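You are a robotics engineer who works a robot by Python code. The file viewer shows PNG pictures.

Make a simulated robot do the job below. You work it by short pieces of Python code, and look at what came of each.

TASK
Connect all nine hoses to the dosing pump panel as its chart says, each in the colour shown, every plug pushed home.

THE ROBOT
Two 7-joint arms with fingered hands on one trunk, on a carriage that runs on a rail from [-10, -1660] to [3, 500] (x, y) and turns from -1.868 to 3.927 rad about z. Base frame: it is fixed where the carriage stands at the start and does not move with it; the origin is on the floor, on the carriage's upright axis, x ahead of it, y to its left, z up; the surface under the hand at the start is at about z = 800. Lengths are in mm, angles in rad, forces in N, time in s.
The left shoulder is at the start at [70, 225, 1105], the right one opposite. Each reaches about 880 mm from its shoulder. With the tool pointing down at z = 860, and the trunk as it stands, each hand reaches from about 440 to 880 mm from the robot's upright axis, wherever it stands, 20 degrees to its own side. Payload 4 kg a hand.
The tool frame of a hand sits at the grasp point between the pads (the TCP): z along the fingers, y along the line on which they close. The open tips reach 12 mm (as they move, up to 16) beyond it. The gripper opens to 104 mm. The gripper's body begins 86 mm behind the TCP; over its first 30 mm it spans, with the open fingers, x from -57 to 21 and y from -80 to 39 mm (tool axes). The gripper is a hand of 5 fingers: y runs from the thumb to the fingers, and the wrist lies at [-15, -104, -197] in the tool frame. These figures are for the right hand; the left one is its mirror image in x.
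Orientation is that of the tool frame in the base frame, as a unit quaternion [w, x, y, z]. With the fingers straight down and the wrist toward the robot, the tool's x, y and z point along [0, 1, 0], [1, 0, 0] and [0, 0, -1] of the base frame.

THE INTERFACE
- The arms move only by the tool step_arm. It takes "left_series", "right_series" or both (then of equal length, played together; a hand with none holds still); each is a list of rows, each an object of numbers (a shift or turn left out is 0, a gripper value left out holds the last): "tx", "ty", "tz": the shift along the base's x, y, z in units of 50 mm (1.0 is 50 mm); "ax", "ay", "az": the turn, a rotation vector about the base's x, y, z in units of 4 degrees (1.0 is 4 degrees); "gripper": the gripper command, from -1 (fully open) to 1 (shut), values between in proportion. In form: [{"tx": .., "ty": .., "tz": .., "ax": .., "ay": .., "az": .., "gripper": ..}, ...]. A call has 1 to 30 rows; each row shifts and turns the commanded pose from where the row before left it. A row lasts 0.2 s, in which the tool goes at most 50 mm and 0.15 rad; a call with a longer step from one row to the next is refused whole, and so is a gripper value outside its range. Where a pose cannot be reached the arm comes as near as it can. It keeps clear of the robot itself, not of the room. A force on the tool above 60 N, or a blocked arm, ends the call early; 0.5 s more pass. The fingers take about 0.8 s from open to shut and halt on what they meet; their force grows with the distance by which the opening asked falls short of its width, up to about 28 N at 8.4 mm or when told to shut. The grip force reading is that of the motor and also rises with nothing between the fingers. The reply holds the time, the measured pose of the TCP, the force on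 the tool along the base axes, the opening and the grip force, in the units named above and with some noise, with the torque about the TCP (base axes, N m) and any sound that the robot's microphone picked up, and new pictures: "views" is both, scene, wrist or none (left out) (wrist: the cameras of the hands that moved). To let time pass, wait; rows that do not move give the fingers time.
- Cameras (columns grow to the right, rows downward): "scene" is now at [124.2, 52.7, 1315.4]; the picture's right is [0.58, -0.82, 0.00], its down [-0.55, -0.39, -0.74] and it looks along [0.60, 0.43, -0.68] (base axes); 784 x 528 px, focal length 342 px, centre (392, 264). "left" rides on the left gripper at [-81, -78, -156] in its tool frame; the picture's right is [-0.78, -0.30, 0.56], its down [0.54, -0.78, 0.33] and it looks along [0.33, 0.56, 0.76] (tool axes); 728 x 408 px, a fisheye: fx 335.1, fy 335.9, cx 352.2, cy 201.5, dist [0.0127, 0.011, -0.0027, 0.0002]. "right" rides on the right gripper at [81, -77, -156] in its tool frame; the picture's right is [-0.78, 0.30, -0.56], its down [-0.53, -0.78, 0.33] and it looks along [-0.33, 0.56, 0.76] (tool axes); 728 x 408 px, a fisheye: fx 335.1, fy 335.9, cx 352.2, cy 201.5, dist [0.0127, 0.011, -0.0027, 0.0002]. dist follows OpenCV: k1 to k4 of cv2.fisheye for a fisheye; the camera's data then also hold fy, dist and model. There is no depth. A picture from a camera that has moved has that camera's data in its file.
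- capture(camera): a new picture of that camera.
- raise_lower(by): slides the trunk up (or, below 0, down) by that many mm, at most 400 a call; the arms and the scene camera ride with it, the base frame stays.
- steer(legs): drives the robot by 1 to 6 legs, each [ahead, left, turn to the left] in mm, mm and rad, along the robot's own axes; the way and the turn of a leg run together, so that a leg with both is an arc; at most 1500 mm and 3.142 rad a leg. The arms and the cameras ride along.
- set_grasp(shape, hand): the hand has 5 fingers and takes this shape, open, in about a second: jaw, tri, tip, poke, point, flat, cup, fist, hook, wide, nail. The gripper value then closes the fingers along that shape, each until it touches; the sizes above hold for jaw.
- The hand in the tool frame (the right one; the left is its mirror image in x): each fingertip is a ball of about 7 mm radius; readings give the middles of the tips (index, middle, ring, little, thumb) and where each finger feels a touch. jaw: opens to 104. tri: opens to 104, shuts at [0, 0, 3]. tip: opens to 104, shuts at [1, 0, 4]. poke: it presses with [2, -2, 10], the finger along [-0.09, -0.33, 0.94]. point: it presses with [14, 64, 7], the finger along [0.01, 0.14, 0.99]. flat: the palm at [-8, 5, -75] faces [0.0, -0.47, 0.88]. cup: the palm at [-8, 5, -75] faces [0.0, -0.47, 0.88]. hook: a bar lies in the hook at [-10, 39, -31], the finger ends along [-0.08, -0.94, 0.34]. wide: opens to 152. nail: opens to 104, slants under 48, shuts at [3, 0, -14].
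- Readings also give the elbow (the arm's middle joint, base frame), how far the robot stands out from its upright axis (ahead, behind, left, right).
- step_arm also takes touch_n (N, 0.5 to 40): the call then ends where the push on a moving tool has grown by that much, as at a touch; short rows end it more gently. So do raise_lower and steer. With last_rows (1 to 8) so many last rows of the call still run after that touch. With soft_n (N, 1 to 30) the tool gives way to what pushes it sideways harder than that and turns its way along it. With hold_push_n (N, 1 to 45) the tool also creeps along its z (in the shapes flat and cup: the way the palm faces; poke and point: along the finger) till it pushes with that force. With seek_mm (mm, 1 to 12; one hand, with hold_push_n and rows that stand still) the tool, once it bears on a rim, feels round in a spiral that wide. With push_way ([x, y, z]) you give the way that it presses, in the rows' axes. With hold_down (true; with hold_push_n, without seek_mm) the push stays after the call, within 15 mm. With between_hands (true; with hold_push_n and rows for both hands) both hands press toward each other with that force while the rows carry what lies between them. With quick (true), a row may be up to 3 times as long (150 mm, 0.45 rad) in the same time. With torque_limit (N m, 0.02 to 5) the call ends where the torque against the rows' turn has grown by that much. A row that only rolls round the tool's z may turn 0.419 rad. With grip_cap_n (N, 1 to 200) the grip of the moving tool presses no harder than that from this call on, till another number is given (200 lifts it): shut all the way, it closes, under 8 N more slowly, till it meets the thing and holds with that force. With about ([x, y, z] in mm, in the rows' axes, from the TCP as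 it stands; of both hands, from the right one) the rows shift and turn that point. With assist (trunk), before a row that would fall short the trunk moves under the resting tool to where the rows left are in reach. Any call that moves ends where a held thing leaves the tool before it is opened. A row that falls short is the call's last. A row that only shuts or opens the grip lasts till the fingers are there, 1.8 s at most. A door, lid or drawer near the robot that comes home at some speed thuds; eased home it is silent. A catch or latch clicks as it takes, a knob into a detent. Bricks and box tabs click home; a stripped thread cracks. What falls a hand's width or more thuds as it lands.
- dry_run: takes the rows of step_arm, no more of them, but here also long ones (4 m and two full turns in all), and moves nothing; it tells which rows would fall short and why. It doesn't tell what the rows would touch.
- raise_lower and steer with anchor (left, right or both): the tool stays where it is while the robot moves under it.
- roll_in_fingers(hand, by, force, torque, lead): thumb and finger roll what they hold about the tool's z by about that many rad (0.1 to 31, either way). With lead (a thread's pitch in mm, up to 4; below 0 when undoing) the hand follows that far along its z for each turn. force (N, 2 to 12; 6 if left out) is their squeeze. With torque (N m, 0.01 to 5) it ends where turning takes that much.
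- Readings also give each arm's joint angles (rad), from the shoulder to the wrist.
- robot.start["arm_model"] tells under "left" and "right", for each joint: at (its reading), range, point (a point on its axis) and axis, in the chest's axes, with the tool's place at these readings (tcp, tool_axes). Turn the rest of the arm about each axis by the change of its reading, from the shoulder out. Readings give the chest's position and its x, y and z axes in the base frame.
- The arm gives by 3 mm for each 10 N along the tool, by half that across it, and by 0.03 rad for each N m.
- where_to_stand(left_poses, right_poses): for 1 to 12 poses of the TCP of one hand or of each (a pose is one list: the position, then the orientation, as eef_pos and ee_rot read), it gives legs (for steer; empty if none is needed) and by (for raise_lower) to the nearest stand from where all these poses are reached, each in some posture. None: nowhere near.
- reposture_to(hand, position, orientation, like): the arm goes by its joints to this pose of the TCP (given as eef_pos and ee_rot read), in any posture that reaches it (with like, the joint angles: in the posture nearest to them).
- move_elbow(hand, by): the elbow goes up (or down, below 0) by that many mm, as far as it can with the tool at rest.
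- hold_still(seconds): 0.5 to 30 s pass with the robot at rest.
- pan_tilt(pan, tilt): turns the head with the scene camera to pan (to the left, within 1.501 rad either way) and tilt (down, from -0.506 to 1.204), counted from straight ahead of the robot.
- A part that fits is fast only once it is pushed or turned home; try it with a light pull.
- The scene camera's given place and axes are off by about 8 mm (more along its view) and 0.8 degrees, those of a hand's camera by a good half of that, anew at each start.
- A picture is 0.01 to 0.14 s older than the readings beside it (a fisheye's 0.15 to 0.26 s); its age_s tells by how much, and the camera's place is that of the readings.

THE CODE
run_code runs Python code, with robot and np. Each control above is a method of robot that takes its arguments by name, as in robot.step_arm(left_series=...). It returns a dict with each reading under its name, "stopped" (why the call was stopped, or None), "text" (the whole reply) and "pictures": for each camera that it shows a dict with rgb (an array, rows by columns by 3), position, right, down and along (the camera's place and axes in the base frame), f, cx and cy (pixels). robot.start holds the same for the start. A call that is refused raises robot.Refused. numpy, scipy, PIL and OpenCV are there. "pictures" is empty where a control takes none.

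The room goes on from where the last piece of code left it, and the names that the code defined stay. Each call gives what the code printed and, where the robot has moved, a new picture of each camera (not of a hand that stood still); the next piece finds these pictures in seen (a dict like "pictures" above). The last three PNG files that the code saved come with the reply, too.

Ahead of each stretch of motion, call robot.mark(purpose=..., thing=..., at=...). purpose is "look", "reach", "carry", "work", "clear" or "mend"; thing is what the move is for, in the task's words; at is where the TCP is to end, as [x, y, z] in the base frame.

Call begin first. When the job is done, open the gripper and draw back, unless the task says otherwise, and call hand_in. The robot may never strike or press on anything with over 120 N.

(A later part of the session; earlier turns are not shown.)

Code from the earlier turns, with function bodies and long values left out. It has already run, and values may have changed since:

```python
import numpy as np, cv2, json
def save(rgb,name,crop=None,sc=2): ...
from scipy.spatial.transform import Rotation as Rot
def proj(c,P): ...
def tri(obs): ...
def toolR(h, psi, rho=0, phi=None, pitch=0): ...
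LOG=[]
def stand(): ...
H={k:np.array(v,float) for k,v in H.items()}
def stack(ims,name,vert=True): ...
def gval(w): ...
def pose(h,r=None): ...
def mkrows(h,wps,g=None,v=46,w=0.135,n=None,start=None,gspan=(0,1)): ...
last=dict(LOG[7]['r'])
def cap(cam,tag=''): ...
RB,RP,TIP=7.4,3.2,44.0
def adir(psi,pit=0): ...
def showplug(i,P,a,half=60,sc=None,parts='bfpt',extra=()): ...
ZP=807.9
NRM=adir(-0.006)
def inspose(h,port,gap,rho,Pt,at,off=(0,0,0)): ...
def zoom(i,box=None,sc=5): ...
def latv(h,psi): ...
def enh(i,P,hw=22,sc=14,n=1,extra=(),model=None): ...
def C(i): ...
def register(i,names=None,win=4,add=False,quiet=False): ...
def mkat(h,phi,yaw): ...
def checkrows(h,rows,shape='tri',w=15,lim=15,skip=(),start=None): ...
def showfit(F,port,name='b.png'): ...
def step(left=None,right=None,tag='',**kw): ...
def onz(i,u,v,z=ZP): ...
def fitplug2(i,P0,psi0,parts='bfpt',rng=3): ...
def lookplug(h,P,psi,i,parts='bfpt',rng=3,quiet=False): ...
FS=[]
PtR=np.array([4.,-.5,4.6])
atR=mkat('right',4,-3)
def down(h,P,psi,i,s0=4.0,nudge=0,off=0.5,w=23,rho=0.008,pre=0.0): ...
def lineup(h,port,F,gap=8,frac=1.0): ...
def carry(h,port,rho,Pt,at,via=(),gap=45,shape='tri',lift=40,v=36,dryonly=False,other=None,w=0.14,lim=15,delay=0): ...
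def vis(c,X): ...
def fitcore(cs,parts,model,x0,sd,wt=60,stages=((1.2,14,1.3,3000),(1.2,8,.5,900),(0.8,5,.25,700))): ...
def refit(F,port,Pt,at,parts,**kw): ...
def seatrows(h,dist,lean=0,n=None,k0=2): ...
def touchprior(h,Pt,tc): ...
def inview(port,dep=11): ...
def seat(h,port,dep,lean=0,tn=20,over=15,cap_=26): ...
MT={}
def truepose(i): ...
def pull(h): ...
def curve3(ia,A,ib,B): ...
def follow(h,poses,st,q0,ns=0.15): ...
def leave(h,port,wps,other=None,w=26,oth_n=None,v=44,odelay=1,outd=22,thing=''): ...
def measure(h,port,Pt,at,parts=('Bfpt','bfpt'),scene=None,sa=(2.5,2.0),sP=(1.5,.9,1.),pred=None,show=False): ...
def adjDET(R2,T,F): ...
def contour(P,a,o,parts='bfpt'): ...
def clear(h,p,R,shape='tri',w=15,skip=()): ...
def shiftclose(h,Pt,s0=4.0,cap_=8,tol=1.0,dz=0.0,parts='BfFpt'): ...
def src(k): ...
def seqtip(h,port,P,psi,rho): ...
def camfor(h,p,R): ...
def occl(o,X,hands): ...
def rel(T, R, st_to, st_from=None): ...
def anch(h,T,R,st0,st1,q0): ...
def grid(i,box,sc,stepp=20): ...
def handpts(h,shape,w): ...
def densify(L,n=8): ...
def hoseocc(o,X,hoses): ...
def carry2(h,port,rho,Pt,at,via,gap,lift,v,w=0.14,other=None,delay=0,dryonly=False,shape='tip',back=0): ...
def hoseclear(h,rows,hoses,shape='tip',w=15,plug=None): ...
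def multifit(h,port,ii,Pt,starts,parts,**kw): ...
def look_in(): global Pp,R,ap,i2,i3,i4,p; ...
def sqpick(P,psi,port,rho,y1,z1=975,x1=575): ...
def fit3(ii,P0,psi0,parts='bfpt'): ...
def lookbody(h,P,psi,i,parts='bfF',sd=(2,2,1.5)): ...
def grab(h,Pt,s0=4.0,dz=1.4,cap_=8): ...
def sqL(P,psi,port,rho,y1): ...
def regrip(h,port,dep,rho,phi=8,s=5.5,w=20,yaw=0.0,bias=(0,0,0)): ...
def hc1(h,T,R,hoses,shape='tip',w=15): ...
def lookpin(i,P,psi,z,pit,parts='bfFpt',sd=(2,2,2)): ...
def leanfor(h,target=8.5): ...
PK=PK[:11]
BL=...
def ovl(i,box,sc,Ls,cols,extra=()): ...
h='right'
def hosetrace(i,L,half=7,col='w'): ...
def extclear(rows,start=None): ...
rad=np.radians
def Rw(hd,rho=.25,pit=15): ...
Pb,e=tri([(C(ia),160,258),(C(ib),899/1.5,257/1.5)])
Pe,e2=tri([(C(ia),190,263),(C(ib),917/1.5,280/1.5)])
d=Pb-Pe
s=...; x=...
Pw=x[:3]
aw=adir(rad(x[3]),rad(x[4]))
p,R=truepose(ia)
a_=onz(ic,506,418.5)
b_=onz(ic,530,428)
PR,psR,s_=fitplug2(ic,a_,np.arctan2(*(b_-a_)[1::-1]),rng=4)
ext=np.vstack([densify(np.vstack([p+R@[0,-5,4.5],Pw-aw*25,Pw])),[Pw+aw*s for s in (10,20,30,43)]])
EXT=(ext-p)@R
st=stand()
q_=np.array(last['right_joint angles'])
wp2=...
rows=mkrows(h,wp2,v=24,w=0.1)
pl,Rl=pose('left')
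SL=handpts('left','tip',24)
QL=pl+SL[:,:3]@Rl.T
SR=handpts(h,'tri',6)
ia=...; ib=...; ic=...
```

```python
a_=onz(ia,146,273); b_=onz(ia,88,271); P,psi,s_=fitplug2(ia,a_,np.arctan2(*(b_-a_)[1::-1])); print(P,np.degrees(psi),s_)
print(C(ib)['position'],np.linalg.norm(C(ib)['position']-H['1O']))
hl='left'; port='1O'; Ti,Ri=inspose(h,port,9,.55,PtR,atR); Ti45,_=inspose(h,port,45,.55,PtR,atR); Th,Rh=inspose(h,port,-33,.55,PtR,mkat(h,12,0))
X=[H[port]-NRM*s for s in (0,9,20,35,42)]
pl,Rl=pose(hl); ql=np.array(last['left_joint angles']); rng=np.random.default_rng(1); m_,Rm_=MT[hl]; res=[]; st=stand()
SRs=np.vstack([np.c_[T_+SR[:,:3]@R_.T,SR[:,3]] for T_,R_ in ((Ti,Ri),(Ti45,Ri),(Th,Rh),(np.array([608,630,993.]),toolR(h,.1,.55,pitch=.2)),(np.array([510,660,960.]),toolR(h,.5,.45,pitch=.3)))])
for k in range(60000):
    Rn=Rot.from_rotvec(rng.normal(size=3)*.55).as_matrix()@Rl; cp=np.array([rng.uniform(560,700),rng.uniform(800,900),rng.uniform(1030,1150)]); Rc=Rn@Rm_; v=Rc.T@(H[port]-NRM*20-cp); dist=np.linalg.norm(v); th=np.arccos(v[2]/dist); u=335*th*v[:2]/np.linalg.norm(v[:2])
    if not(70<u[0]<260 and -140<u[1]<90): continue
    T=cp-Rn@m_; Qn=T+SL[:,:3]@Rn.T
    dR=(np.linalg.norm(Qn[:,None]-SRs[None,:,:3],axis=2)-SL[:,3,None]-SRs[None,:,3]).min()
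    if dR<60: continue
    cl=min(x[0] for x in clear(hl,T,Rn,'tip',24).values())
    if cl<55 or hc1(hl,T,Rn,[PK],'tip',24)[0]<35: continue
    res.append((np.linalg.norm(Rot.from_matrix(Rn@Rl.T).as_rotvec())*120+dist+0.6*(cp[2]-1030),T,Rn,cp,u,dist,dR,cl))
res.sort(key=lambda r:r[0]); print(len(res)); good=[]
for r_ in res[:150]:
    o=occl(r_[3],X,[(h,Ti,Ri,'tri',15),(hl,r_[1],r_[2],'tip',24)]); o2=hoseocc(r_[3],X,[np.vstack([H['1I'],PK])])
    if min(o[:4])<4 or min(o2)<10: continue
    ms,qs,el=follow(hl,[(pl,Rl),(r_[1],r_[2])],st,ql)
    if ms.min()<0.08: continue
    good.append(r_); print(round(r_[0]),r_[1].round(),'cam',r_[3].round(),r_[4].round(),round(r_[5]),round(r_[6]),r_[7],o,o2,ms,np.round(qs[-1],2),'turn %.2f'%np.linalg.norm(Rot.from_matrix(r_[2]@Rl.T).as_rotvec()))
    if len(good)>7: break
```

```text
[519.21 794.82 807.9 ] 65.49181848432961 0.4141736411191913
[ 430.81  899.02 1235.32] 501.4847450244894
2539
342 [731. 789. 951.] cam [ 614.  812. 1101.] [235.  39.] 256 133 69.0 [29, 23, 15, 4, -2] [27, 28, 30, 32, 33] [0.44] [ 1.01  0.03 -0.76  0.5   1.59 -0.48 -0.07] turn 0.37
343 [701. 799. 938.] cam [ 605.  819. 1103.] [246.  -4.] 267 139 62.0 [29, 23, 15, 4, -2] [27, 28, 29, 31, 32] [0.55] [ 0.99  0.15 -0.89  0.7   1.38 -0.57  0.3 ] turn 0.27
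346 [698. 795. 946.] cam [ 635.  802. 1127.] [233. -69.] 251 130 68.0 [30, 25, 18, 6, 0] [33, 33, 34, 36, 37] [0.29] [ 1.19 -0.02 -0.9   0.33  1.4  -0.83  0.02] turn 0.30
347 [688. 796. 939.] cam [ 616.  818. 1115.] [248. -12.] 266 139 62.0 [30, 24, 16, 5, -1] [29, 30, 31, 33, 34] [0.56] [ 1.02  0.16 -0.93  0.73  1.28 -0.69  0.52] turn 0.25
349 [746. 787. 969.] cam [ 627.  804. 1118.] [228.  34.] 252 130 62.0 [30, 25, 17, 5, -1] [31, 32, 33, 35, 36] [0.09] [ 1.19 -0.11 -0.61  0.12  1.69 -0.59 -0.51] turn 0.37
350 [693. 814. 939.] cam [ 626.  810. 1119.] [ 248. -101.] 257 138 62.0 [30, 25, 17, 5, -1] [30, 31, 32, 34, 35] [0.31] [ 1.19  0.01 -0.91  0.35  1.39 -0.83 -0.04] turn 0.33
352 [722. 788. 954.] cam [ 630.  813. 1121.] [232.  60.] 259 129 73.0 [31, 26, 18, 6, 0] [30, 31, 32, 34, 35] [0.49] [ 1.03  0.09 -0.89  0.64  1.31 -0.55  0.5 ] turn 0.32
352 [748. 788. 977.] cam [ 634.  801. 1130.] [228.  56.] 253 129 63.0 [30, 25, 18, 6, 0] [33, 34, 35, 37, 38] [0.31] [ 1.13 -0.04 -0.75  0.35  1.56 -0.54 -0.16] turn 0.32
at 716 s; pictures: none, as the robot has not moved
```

```python
LCAM=(good[0][1]+[0,2,3],good[0][2])
robot.mark(purpose="mend",thing="white hose whose plug slipped",at=[478.,689.,816.])
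r=step(right=[dict(tz=-3.5/50),dict(gripper=gval(24)),{},{}])
ia=cap('right'); ib=cap('left'); ic=cap('scene'); register(ib,win=3); register(ic,win=3)
save(LOG[ia]['c']['rgb'],'a.png',sc=2)
```

```text
right t 717.8 p [479.1, 689.0, 817.4] F [0.3, 0.3, 0.8] T [0.02, 0.0, 0.0] w 23.9 gf 0.0 q [ 0.85  0.13 -1.49  1.42  0.36 -1.79  2.63] elb [398.9, 392.0, 1063.2] stop: None
    ['left_mean force: [0.3, 0.29, 0.04]', 'right_mean force: [-0.2, -0.28, -0.04]', "right joints allow a turn about the tool's z of: [1.047, -6.283]"]
  reg 421 left ['1O'] shift [-0.18 -0.5   0.29] rot [0.05 0.46 0.09] rms 0.04
  reg 422 scene ['1O', 'B'] shift [-0.03 -0.1  -0.29] rot [-0.33  0.12  0.04] rms 0.05
at 718 s; pictures: scene, right, a.png
```

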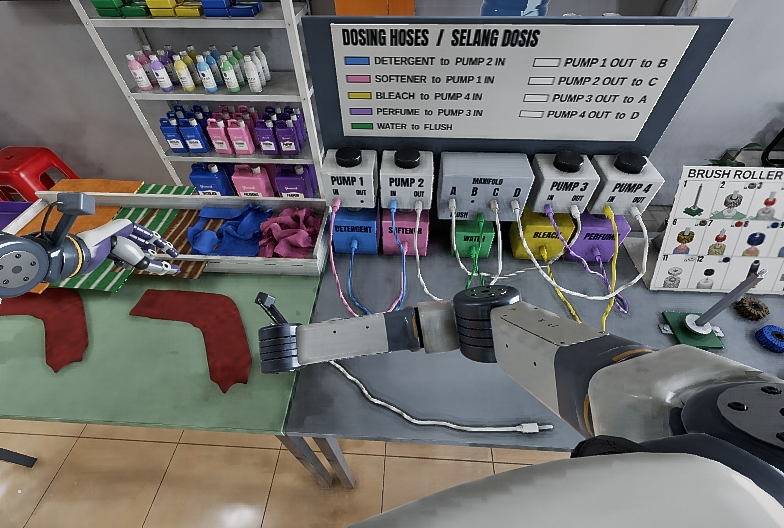

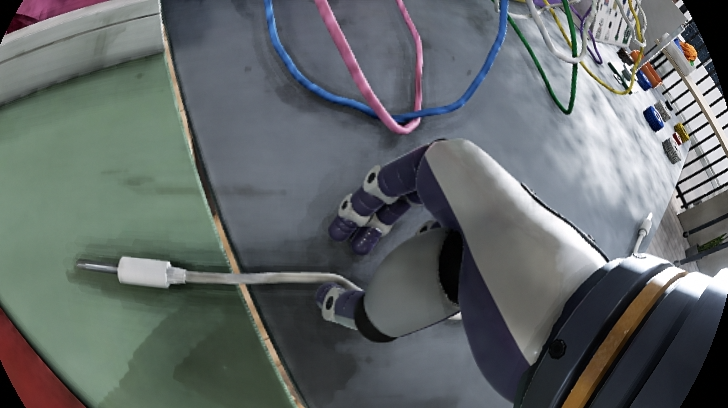

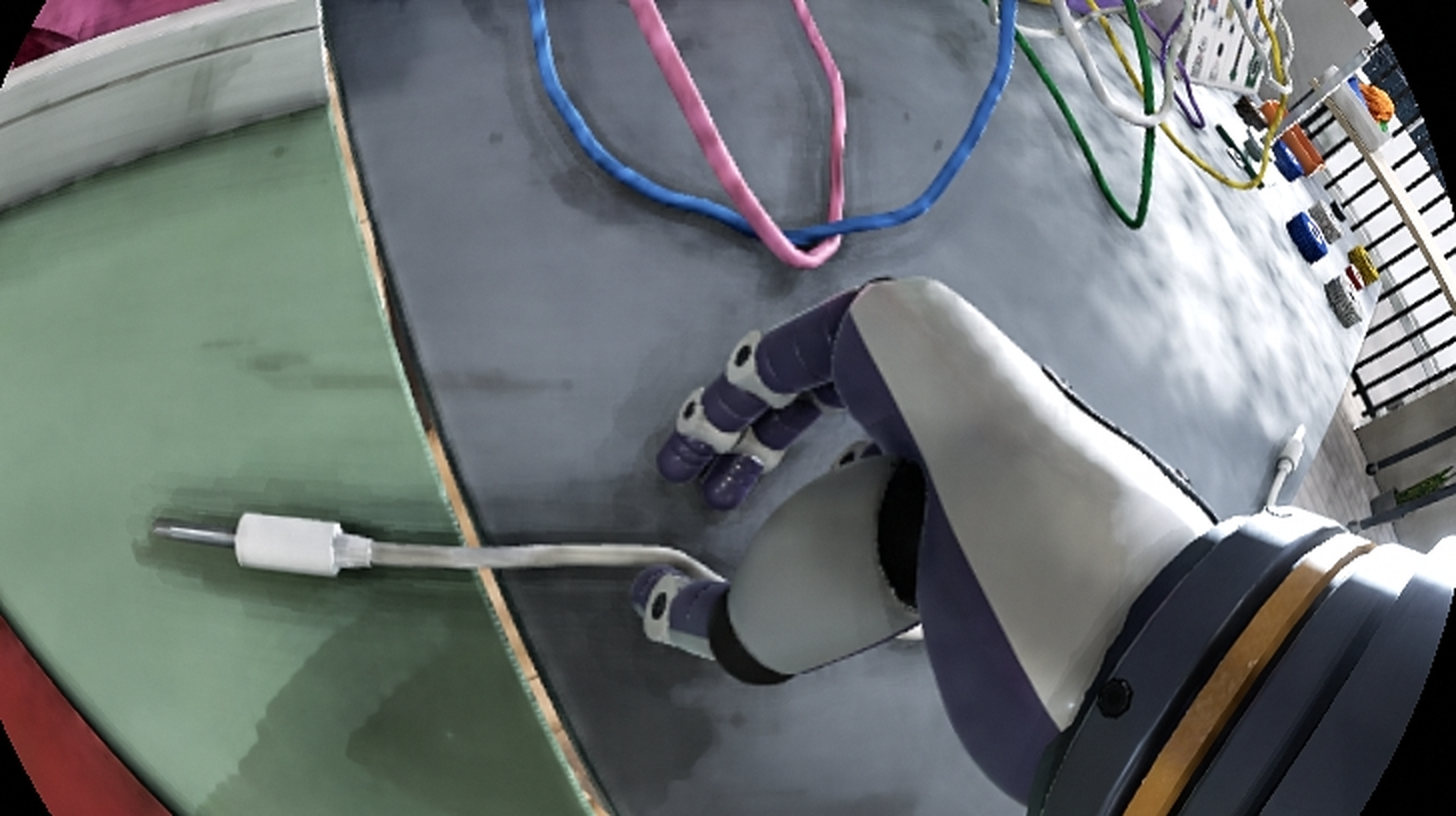

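```python
a_=onz(ia,144,272); b_=onz(ia,80,264); P,psi,s_=fitplug2(ia,a_,np.arctan2(*(b_-a_)[1::-1])); print(P,np.degrees(psi),s_)
x=fit3([ia,ib],P,psi)
p,R=pose(h); Rg=toolR(h,psi); T=np.array([P[0],P[1],ZP+4+24])-adir(psi)*4-4*latv(h,psi)
rows=mkrows(h,[(p+[0,2,26],R,20),(T+[-8,-20,6],toolR(h,psi-.05,.02),20),(T,Rg)],v=26,w=0.1)
ok=checkrows(h,rows,'tri',24,lim=25)
pl,Rl=pose('left'); QL=pl+SL[:,:3]@Rl.T
print([round((np.linalg.norm((w[0]+SR[:,:3]@w[1].T)[:,None]-QL[None],axis=2)-SR[:,3,None]-SL[None,:,3]).min()) for w in [(T,Rg),(T+[-8,-20,6],Rg)]])
```

```text
[517.75 796.64 807.9 ] 64.57225344009177 0.4747877098831075
[517.15 796.09 810.01  64.12  -4.2 ] [0.46 0.38]
  rows 8 ['every row is in reach'] near: {}
[38, 44]
at 718 s; pictures: scene
```

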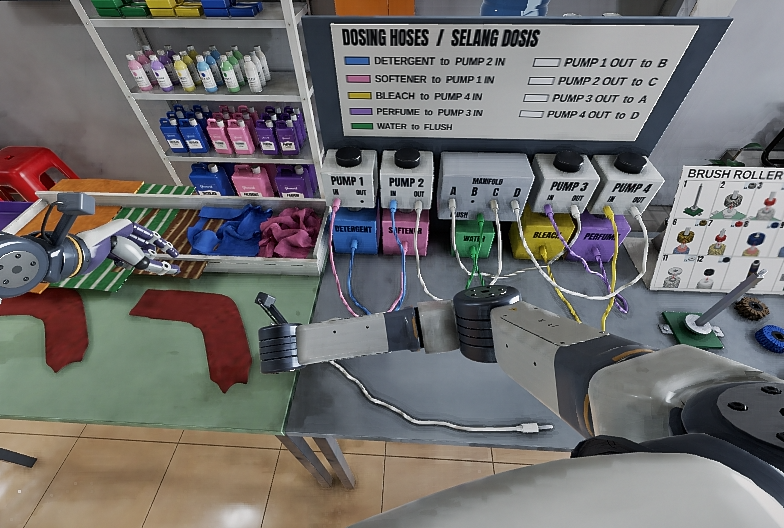

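```python
robot.mark(purpose="reach",thing="white hose plug",at=[float(P[0]),float(P[1]),812.])
r=step(right=rows); ip=cap('right'); ib=cap('left'); register(ib,win=3)
P,psi=lookplug(h,P,psi,ip); x=fit3([ip,ib],P,psi)
stack([showplug(ip,P,adir(psi)),showplug(ib,P,adir(psi))],'a.png',False)
```

```text
right t 719.9 p [512.2, 794.9, 836.5] F [0.2, 0.5, 0.1] T [0.0, 0.0, 0.0] w 23.9 gf 0.1 q [ 1.02 -0.18 -1.55  0.91  0.46 -1.57  2.09] elb [381.4, 502.6, 1114.9] stop: None
    ["right joints allow a turn about the tool's z of: [0.175, -1.745]"]
  reg 424 left ['1O'] shift [-0.21 -0.5   0.25] rot [0.02 0.46 0.12] rms 0.04
  no holes in 423
  plug [515.86 798.47 807.9 ] psi 63.0 sc 0.43 in tool [ 2.28  2.45 28.93] bias [-0.34  0.68  0.11]
[517.01 797.22 804.08  59.33  -7.62] [0.46 0.38]
at 720 s; pictures: scene, right, a.png
```

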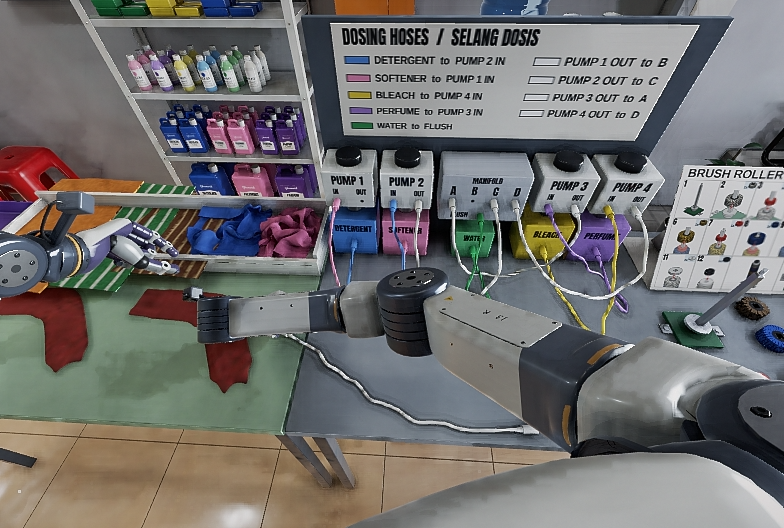

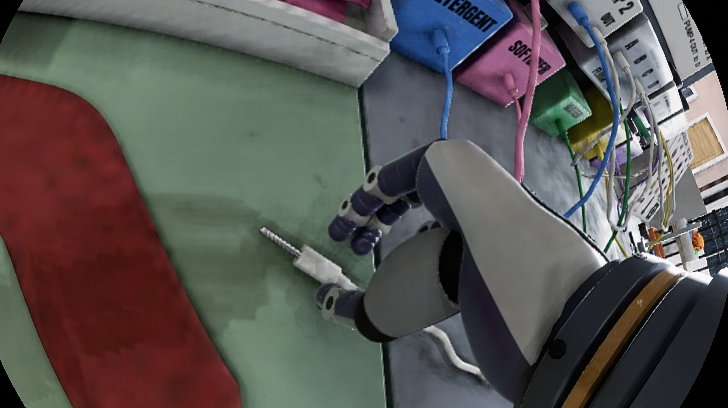

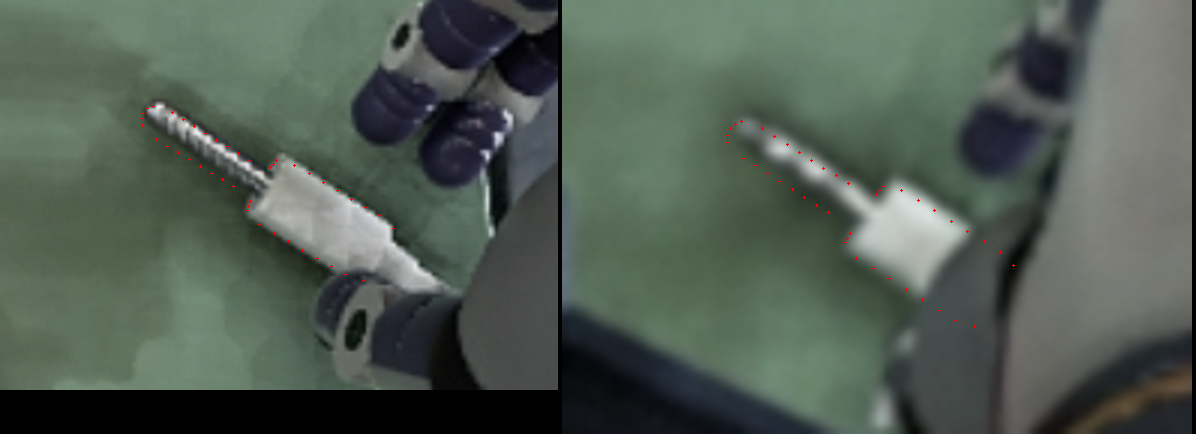

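```python
P,psi=lookbody(h,P,psi,ip,parts='bfFt')
i0=down(h,P,psi,ip,s0=4.2,pre=1.0,off=.3,w=23)
P,psi=lookbody(h,P,psi,i0,parts='BfFt'); p,R=truepose(i0); Pt=R.T@(P-p); print(Pt,np.degrees(psi))
stack([showplug(i0,P,adir(psi)),enh(i0,P+adir(psi)*10,40,7)],'a.png',False)
```

```text
body [516.27 798.97  60.65] [0.49] in tool [ 2.9   2.61 28.98]
right t 720.7 p [515.4, 794.1, 812.6] F [0.1, -0.2, 0.2] T [-0.01, 0.0, 0.02] w 23.4 gf 0.0 q [ 0.99 -0.24 -1.55  0.76  0.44 -1.53  2.12] elb [365.3, 518.1, 1108.4] stop: None
    ["right joints allow a turn about the tool's z of: [0.0, -1.92]"]
right t 722.0 p [515.0, 794.3, 812.0] F [0.4, 0.5, 2.4] T [0.0, -0.01, 0.02] w 22.5 gf 0.0 q [ 0.98 -0.25 -1.55  0.76  0.44 -1.53  2.12] elb [363.3, 519.1, 1109.8] stop: stopped in row 4 (right hand): the force on the tool changed by as much as was asked; the commanded pose now lies on the row's line, as far along as the tool got
    ['right_touch: [-, [-12.5, 16.1, 12.1], -, -, -]', "right joints allow a turn about the tool's z of: [0.0, -1.745]", "stopped in row 4 (right hand): the force on the tool changed by as much as was asked; the commanded pose now lies on the row's line, as far along as the tool got"]
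  body [515.3  799.22  60.1 ] [0.49] in tool [ 3.71 -1.52  5.42]
[ 3.71 -1.52  5.42] 60.103223317420166
at 722 s; pictures: scene, right, a.png
```

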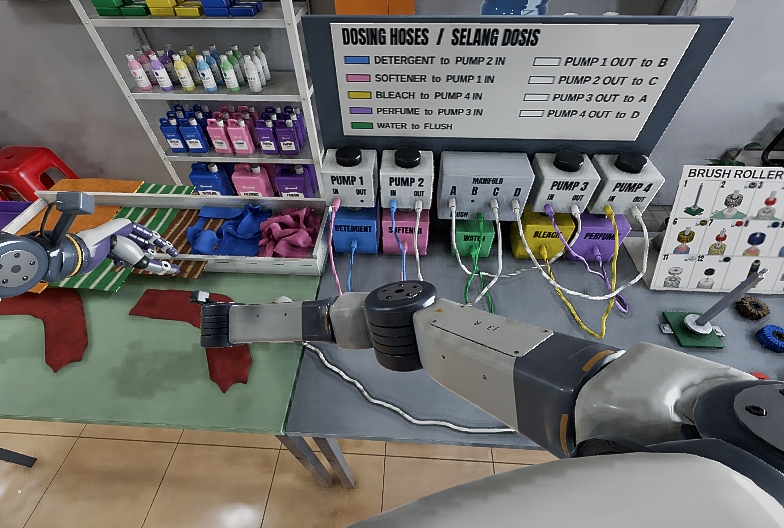

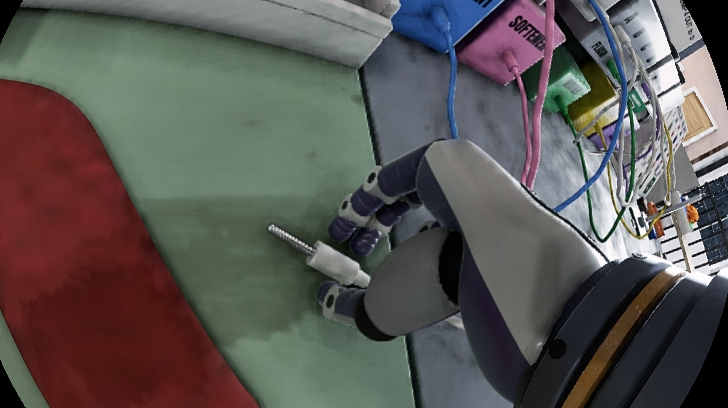

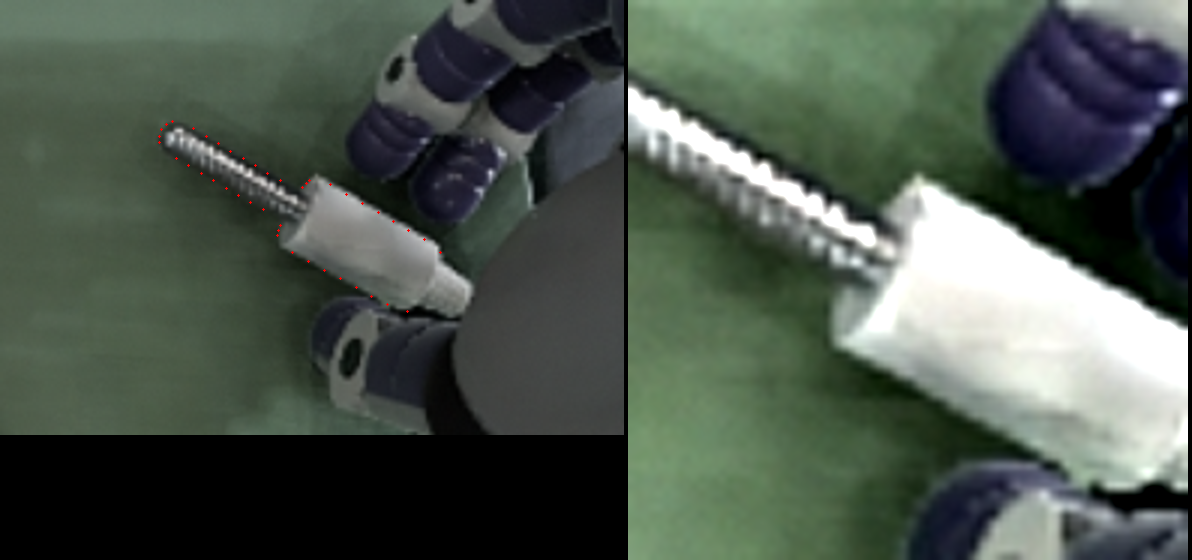

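```python
rho=.55; port='1O'; THING='white hose plug to PUMP 1 OUT'
via=[(np.array([505,720,885.]),toolR(h,0.85,0.25,pitch=0.2),50),(np.array([520,648,965.]),toolR(h,0.5,0.47,pitch=0.3),50),(np.array([608,630,993.]),toolR(h,0.1,0.55,pitch=0.2),40)]
Pt0=np.array([3.8,-.6,4.6]); at=mkat(h,1.5,-2)
carry(h,port,rho,Pt0,at,via=via,lift=25,gap=45,v=40,other=[LCAM],delay=4,dryonly=True)
T,Ri=inspose(h,port,45,rho,Pt0,at); p,R=pose(h); rows=mkrows(h,[(p+[0,0,25],R,21)]+via+[(T-NRM*14,Ri,14),(T,Ri)],v=40,w=.14); print(hoseclear(h,rows,[PK,BL],'tri',15,plug=(Pt0,at)))
lr=[{}]*4+mkrows(hl,[LCAM],n=len(rows)-4); checkrows(hl,lr,'tip',24,lim=70)
def traj(h,rows):
    p,R=pose(h); o=[]
    for x in rows:
        p=p+50*np.array([x.get(k,0) for k in('tx','ty','tz')]); R=Rot.from_rotvec(np.radians(4*np.array([x.get(k,0) for k in('ax','ay','az')]))).as_matrix()@R; o.append((p,R))
    return o
print([round((np.linalg.norm((a[0]+SR[:,:3]@a[1].T)[:,None]-(b[0]+SL[:,:3]@b[1].T)[None],axis=2)-SR[:,3,None]-SL[None,:,3]).min()) for a,b in zip(traj(h,rows),traj(hl,lr))])
```

```text
at home: {'panel': (1.0, 4), '2I': (10.0, 2)}
['every row is in reach']
  rows 13 ['every row is in reach'] near: {}
['every row is in reach']
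[[ 92  79  56  41  43  56  63  59  55  54  50  45  42]
 [135 131 122 117 116 112 100  86  69  50  34  26  22]]
  rows 13 ['every row is in reach'] near: {}
[45, 31, 59, 106, 150, 185, 185, 178, 167, 159, 153, 144, 139]
at 722 s; pictures: scene
```

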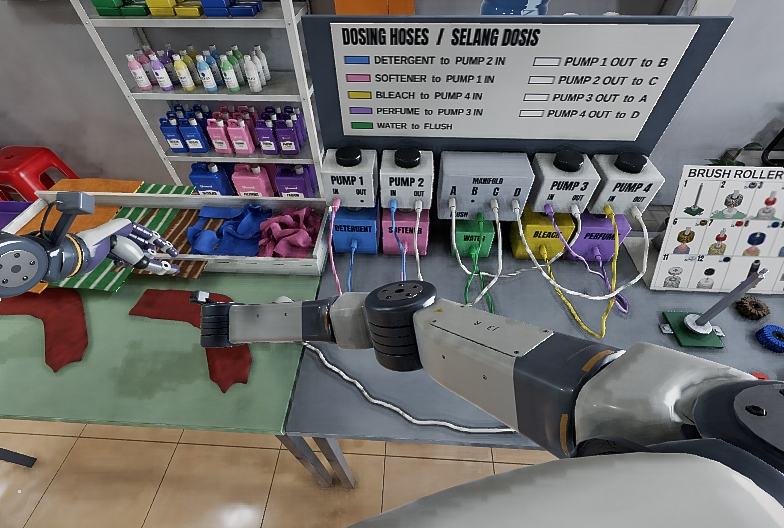

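```python
tc,Pt=grab(h,Pt,4.0,1.3); print(tc,Pt,last['right_gripper_width'])
ish=len(LOG)-1; p,R=truepose(ish); stack([enh(ish,p+R@Pt+R@at*10,45,7,model=(p+R@Pt,R@mkat(h,4,0)))],'a.png')
```

```text
right t 723.5 p [512.0, 795.1, 811.4] F [0.5, 0.1, 2.2] T [-0.03, -0.01, -0.01] w 11.4 gf 8.1 q [ 0.98 -0.25 -1.55  0.75  0.43 -1.53  2.12] elb [363.2, 518.9, 1110.8] stop: None
    ['right_touch: [[7.9, 6.7, 4.7], [-10.5, 8.1, 5.9], -, -, [-0.3, -7.2, 3.7]]', "right joints allow a turn about the tool's z of: [0.0, -1.92]"]
  fit [ 3.97 -0.83  4.95  4.14 -0.34  0.01  0.   -0.01] sc [0.5]
[[7.9, 6.7, 4.7], [-10.5, 8.1, 5.9], None, None, [-0.3, -7.2, 3.7]] [ 3.97 -0.83  4.95] 11.4
at 723 s; pictures: scene, right, a.png
```

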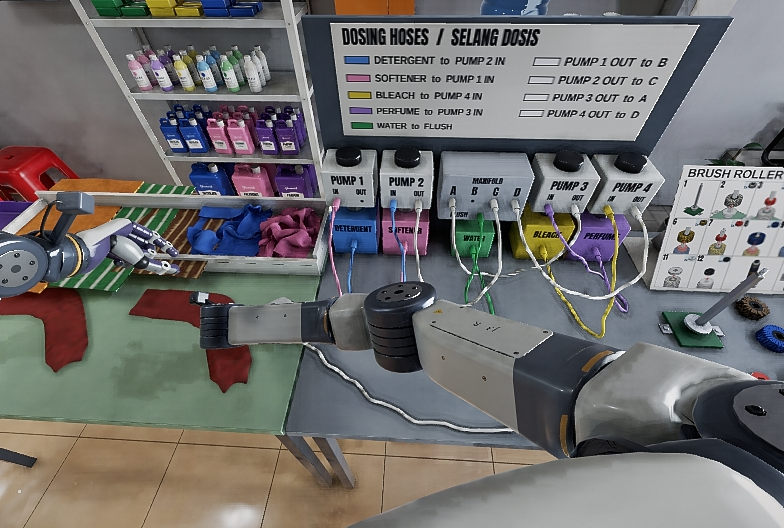

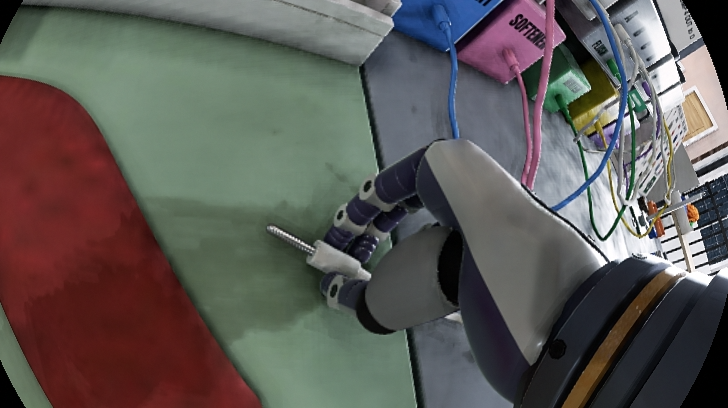

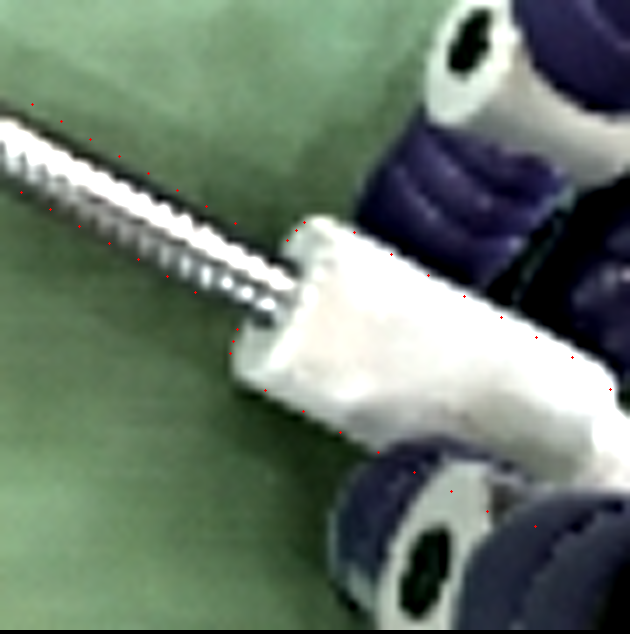

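```python
Pt=touchprior(h,Pt,tc)+[0,0,.7]; at=mkat(h,1.5,-2); print(Pt)
for g_ in (45,60,75):
    T,Ri=inspose(h,port,g_,rho,Pt,at); c_=camfor(h,T,Ri); v=c_['position']-H[port]; print(g_,T.round(),proj(c_,H[port]).round(),'grazing deg %.0f'%np.degrees(np.arcsin(-v@NRM/np.linalg.norm(v))))
via2=via[:2]+[(np.array([596,631,991.]),toolR(h,0.12,0.55,pitch=0.2),35)]
carry(h,port,rho,Pt,at,via=via2,lift=25,gap=62,v=36,other=[LCAM],delay=4,dryonly=True)
```

```text
[ 3.97 -0.2   4.9 ]
45 [680. 628. 990.] [195. 181.] grazing deg 5
60 [665. 628. 990.] [171. 167.] grazing deg 10
75 [650. 628. 990.] [148. 152.] grazing deg 14
  at home: {'panel': (1.0, 4), '2I': (10.0, 2)}
['every row is in reach']
  rows 13 ['every row is in reach'] near: {}
['every row is in reach']
at 723 s; pictures: scene
```

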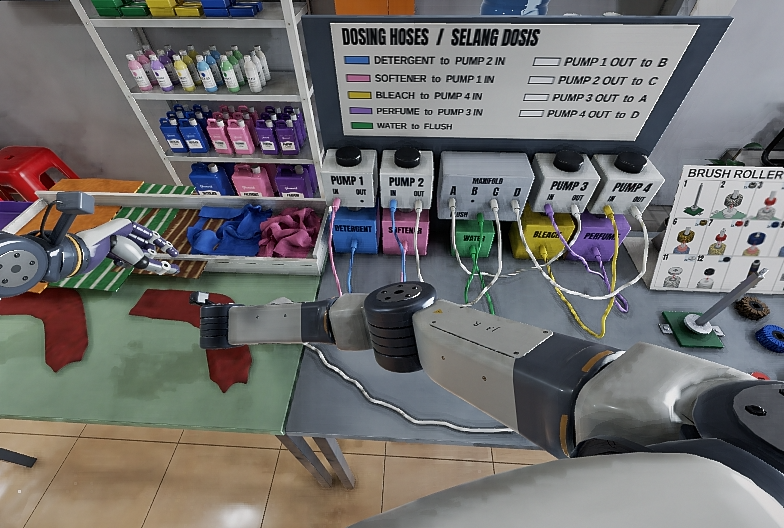

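```python
r=carry(h,port,rho,Pt,at,via=via2,lift=25,gap=65,v=36,other=[LCAM],delay=4)
FS.clear(); F=measure(h,port,Pt,at,('BfFpt','bfpt'),sa=(3.5,3),sP=(.8,.7,.7)); FS.append(F); showfit(F,port)
stack([enh(F['ii'][0],H[port],20,10,extra=[H[port]]),enh(F['ii'][1],H[port],20,10,extra=[H[port]])],'a.png',False)
```

```text
left t 726.6 p [730.2, 791.6, 953.8] F [0.5, -1.1, 0.7] T [-0.01, 0.01, -0.01] w 24.0 gf 0.1 q [ 0.99  0.06 -0.74  0.57  1.51 -0.49  0.01] elb [244.4, 852.2, 1118.2] stop: None
    ['right_touch: [[8.6, 5.5, 4.8], [-8.3, 8.2, 3.3], -, -, [0.4, -8.0, 3.6]]', "left joints allow a turn about the tool's z of: [0.0, 0.0]", "right joints allow a turn about the tool's z of: [0.698, -2.443]"]
right t 726.6 p [661.2, 627.9, 988.4] F [-0.7, 0.6, -0.1] T [-0.01, 0.0, -0.01] w 10.7 gf 8.3 q [ 1.09  0.29 -0.86  1.14  0.84 -1.9   2.6 ] elb [463.7, 358.1, 1147.7] stop: None
    ['right_touch: [[8.6, 5.5, 4.8], [-8.3, 8.2, 3.3], -, -, [0.4, -8.0, 3.6]]', "left joints allow a turn about the tool's z of: [0.0, 0.0]", "right joints allow a turn about the tool's z of: [0.698, -2.443]"]
  reg 427 right ['1O'] shift [ 0.99 -0.65  0.11] rot [ 0.26 -0.17  0.14] rms 0.03
  fit [ 4.42 -0.59  5.48  0.11 -4.65 -0.25  0.03 -0.11] sc [0.4  0.44]
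  t 726.6 tip-hole [-62.69   0.68   1.13] axis err deg [1.55 2.57]
at 727 s; pictures: scene, right, left, b.png, a.png
```

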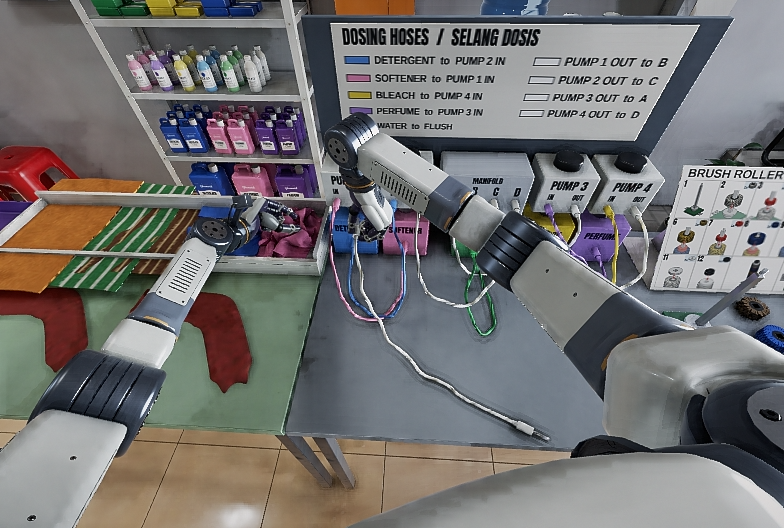

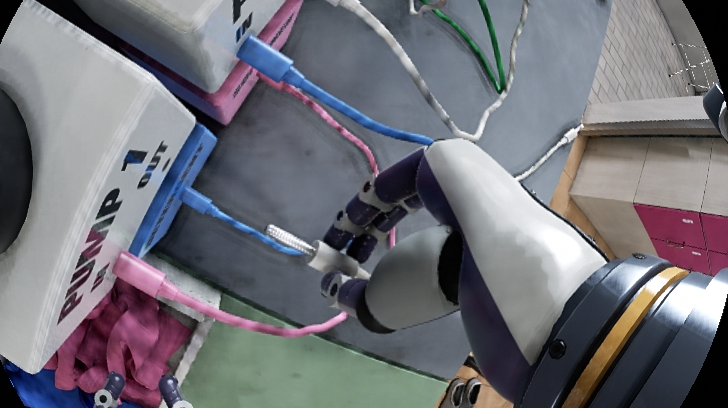

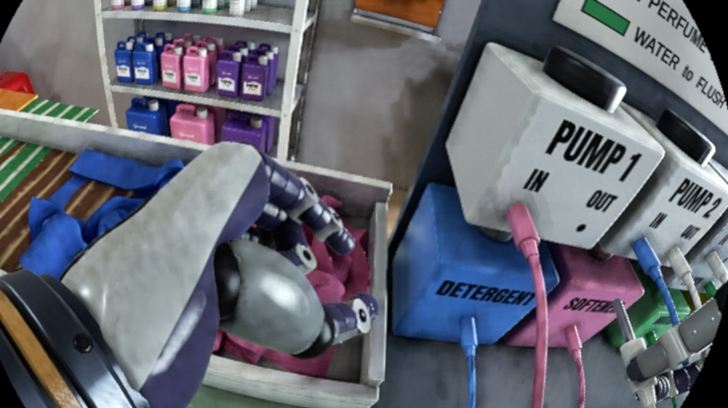

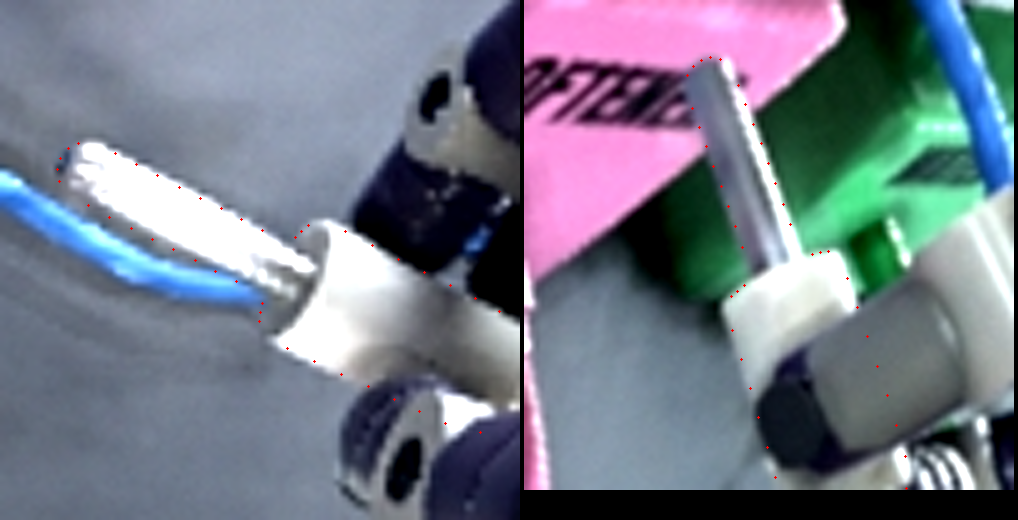

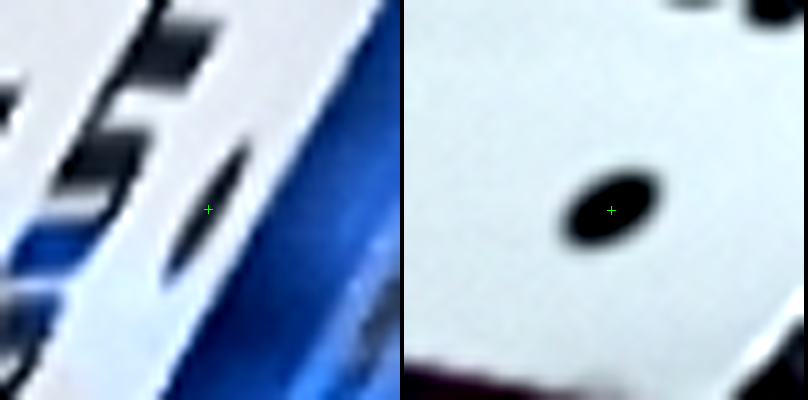

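```python
T=lineup(h,port,F,gap=9); F2=measure(h,port,F['Pt'],F['at'],('BfFpt','bfpt'),pred=T,sa=(1.2,1.2),sP=(.4,.5,.5)); FS.append(F2); showfit(F2,port)
il=F2['ii'][1]; stack([enh(il,H[port]-NRM*18,36,12,n=2),enh(il,H[port]-NRM*18,36,12,n=2,model=(F2['P'],F2['a']),extra=[H[port],F2['P']+F2['a']*(TIP-F2['d'][0])])],'a.png',False)
```

```text
right t 732.2 p [714.5, 626.5, 990.4] F [0.4, -0.1, 0.1] T [-0.03, -0.04, -0.02] w 9.9 gf 5.9 q [ 1.23  0.18 -0.86  0.72  0.82 -1.8   2.41] elb [471.4, 404.4, 1187.1] stop: None
    ['right_touch: [[8.4, 6.3, 4.8], [-8.1, 6.9, 6.0], -, -, [1.8, -6.6, 4.2]]', "right joints allow a turn about the tool's z of: [0.175, -2.269]"]
  no holes in 429
  pred-cam [ 0.76 -0.52  0.17] read-cam [-0.03 -1.27  0.  ]
  fit [ 4.42 -1.    5.44 -0.3  -5.97  1.49 -0.75  0.8 ] sc [0.3  0.17]
  t 732.2 tip-hole [-8.23  0.77  1.75] axis err deg [0.82 1.12]
at 734 s; pictures: scene, right, b.png, a.png
```

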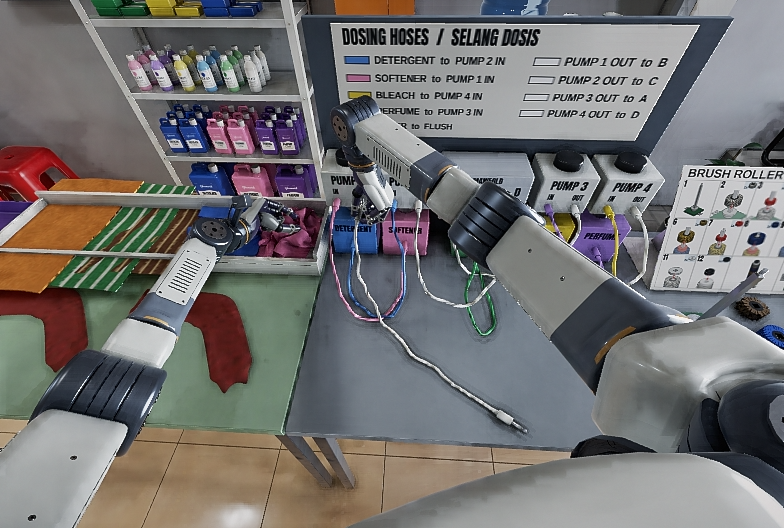

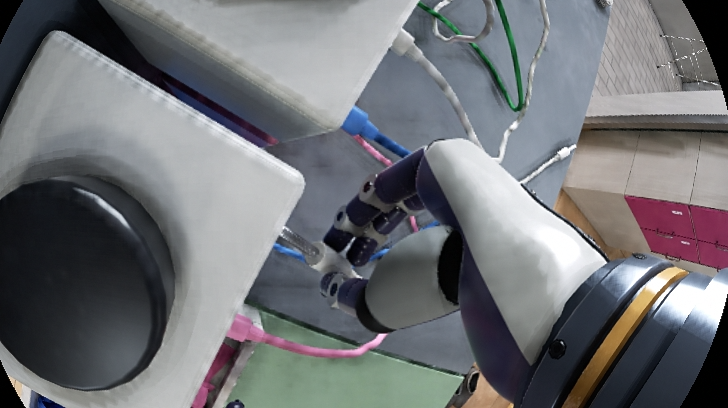

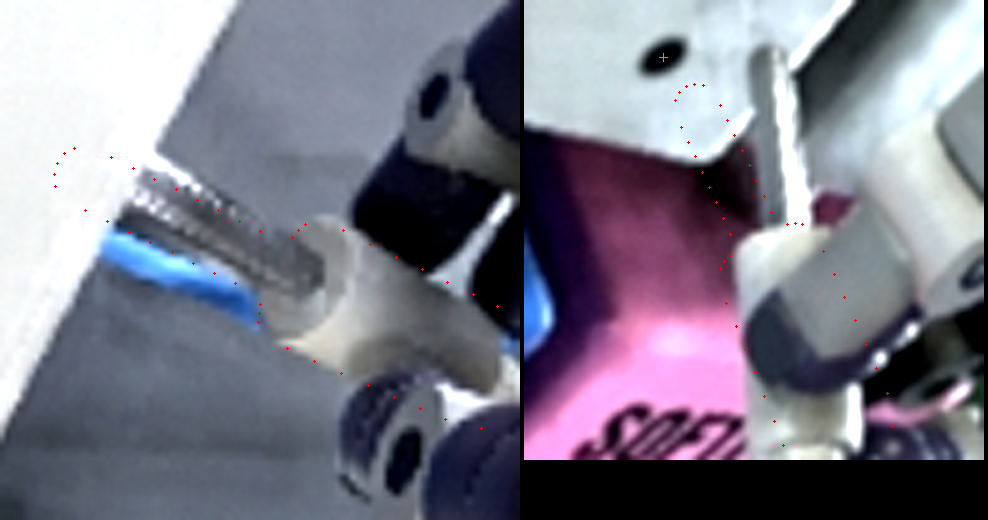

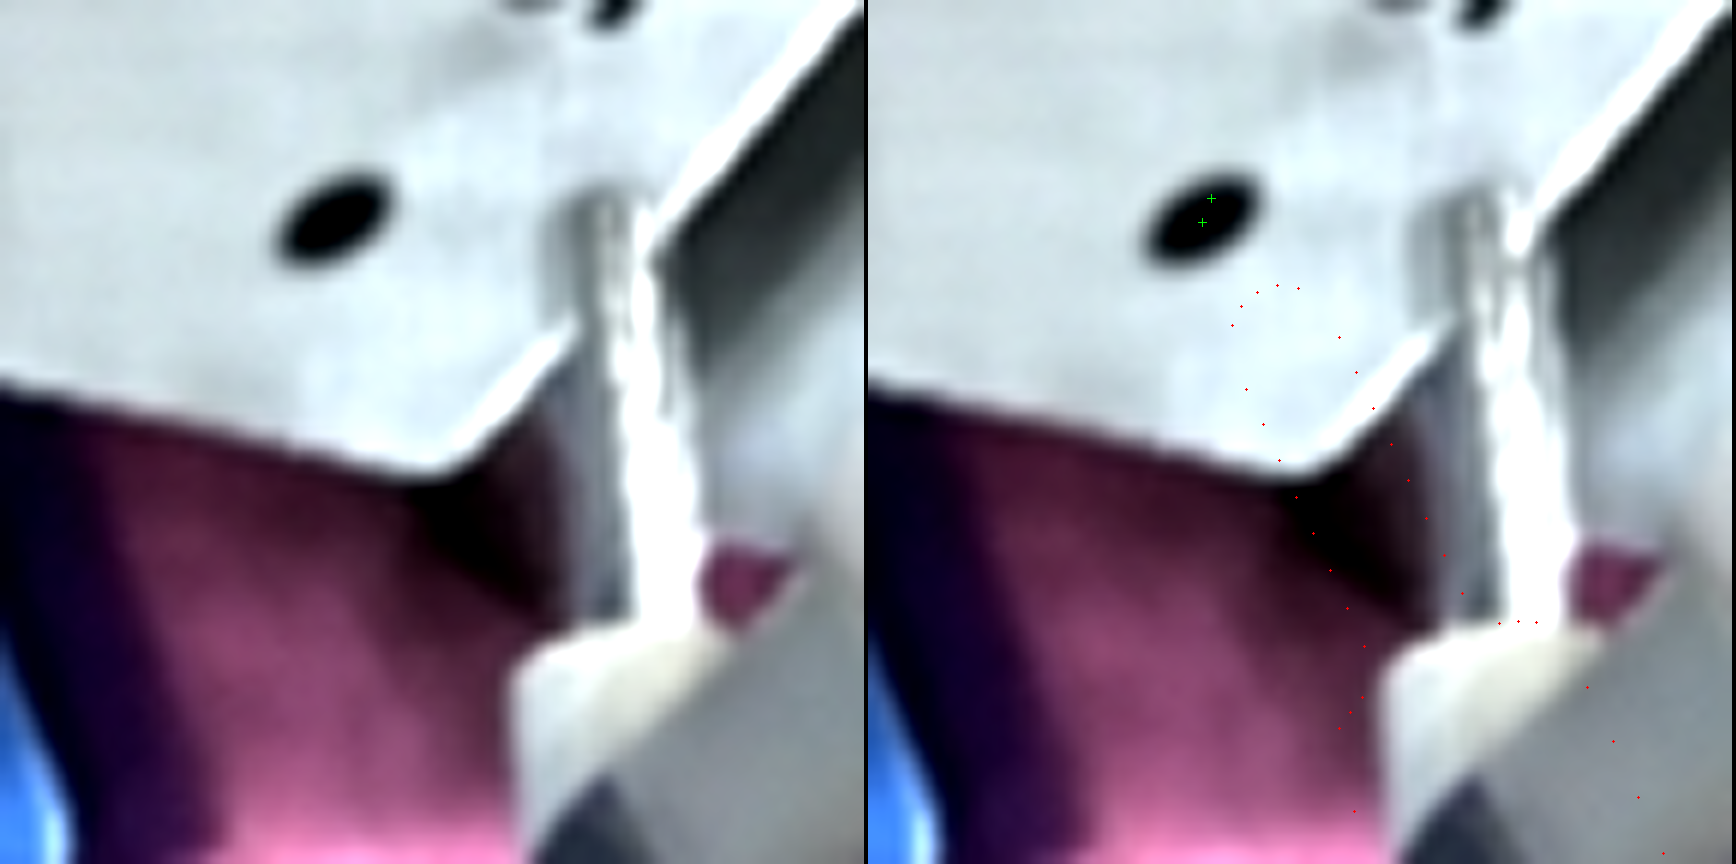

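```python
i1=cap('right'); i2=cap('left'); print(last['time'],last['right_finger_force'],last['right_gripper_width'],last.get('right_touch'),last['right_fingertips'])
register(i2,win=3)
G=multifit(h,port,[i1,i2],np.array([4.4,-.5,5.5]),[(-12,-8),(-20,-10),(-16,-2),(-24,-16)],('BfF','bfpt'),sP=(1,1,1.2),sa=(4,4),b0=(.4,-.5,0),sb=.5); showfit(G,port)
```

```text
732.2 5.9 9.9 [[8.4, 6.3, 4.8], [-8.1, 6.9, 6.0], None, None, [1.8, -6.6, 4.2]] [[8.6, 11.8, 4.6], [-8.4, 11.4, 3.1], [-24.5, -3.8, -65.1], [-37.2, -5.7, -71.8], [-0.1, -12.8, 3.0]]
  reg 432 left ['1O'] shift [0.12 0.06 0.08] rot [ 0.05 -0.02 -0.04] rms 0.01
  fit [  4.84  -0.38   6.57 -14.11  -9.12   0.41  -0.42  -0.12] sc [0.24 0.16]
  fit [  2.96  -0.42   3.91 -28.17 -10.29   0.62  -0.57   0.15] sc [0.21 0.23]
  fit [  2.4   -0.09   2.81 -19.05  -2.37   0.49  -0.5    0.13] sc [0.18 0.22]
  fit [  3.09  -0.65   3.64 -30.86 -15.83   0.48  -0.74   0.29] sc [0.24 0.18]
  t 732.2 tip-hole [-16.19  -7.43  21.47] [-8.69 26.1 ]
at 735 s; pictures: b.png
```

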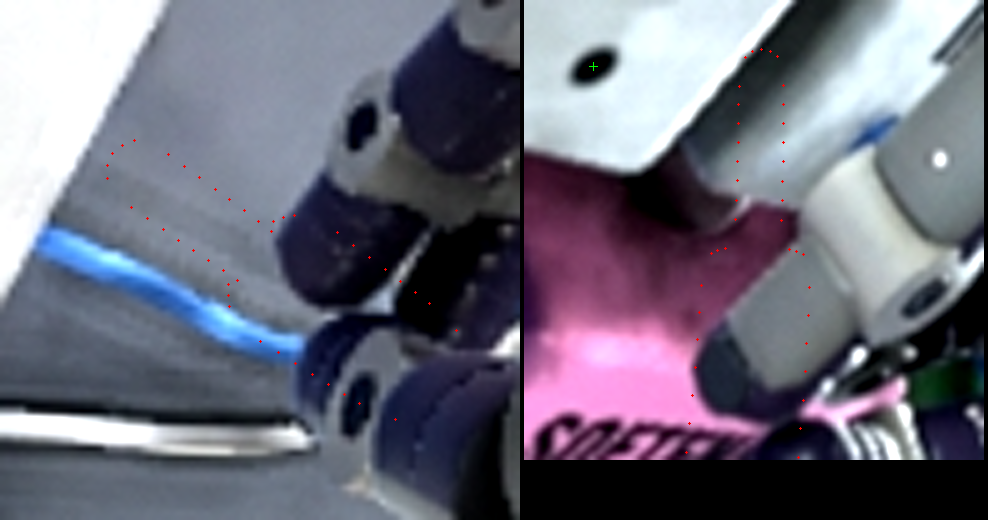

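```python
i1=cap('right'); i2=cap('left'); ic=cap('scene'); register(i2,win=3); register(ic,win=3)
save(LOG[i1]['c']['rgb'],'a.png',sc=1.6); save(LOG[i2]['c']['rgb'],'b.png',sc=1.6); stack([zoom(ic,(270,170,570,460),4)],'c.png')
for k in range(len(LOG)-12,len(LOG)): print(k,LOG[k]['cam'],LOG[k]['tag'],LOG[k]['r']['time'],LOG[k]['c'].get('age_s'),LOG[k]['r'].get('right_finger_force'))
```

```text
reg 434 left ['1O'] shift [0.12 0.06 0.08] rot [ 0.05 -0.02 -0.04] rms 0.01
  no holes in 435
424 left  719.9 0.161 0.1
425 right open 722.0 0.171 0.0
426 right shut 723.5 0.161 8.1
427 right m 726.6 0.175 8.3
428 left m 726.6 0.162 8.3
429 right m 732.2 0.16 5.9
430 left m 732.2 0.18 5.9
431 right  732.2 0.163 5.9
432 left  732.2 0.179 5.9
433 right  732.2 0.163 5.9
434 left  732.2 0.179 5.9
435 scene  732.2 0.108 5.9
at 735 s; pictures: a.png, b.png, c.png
```

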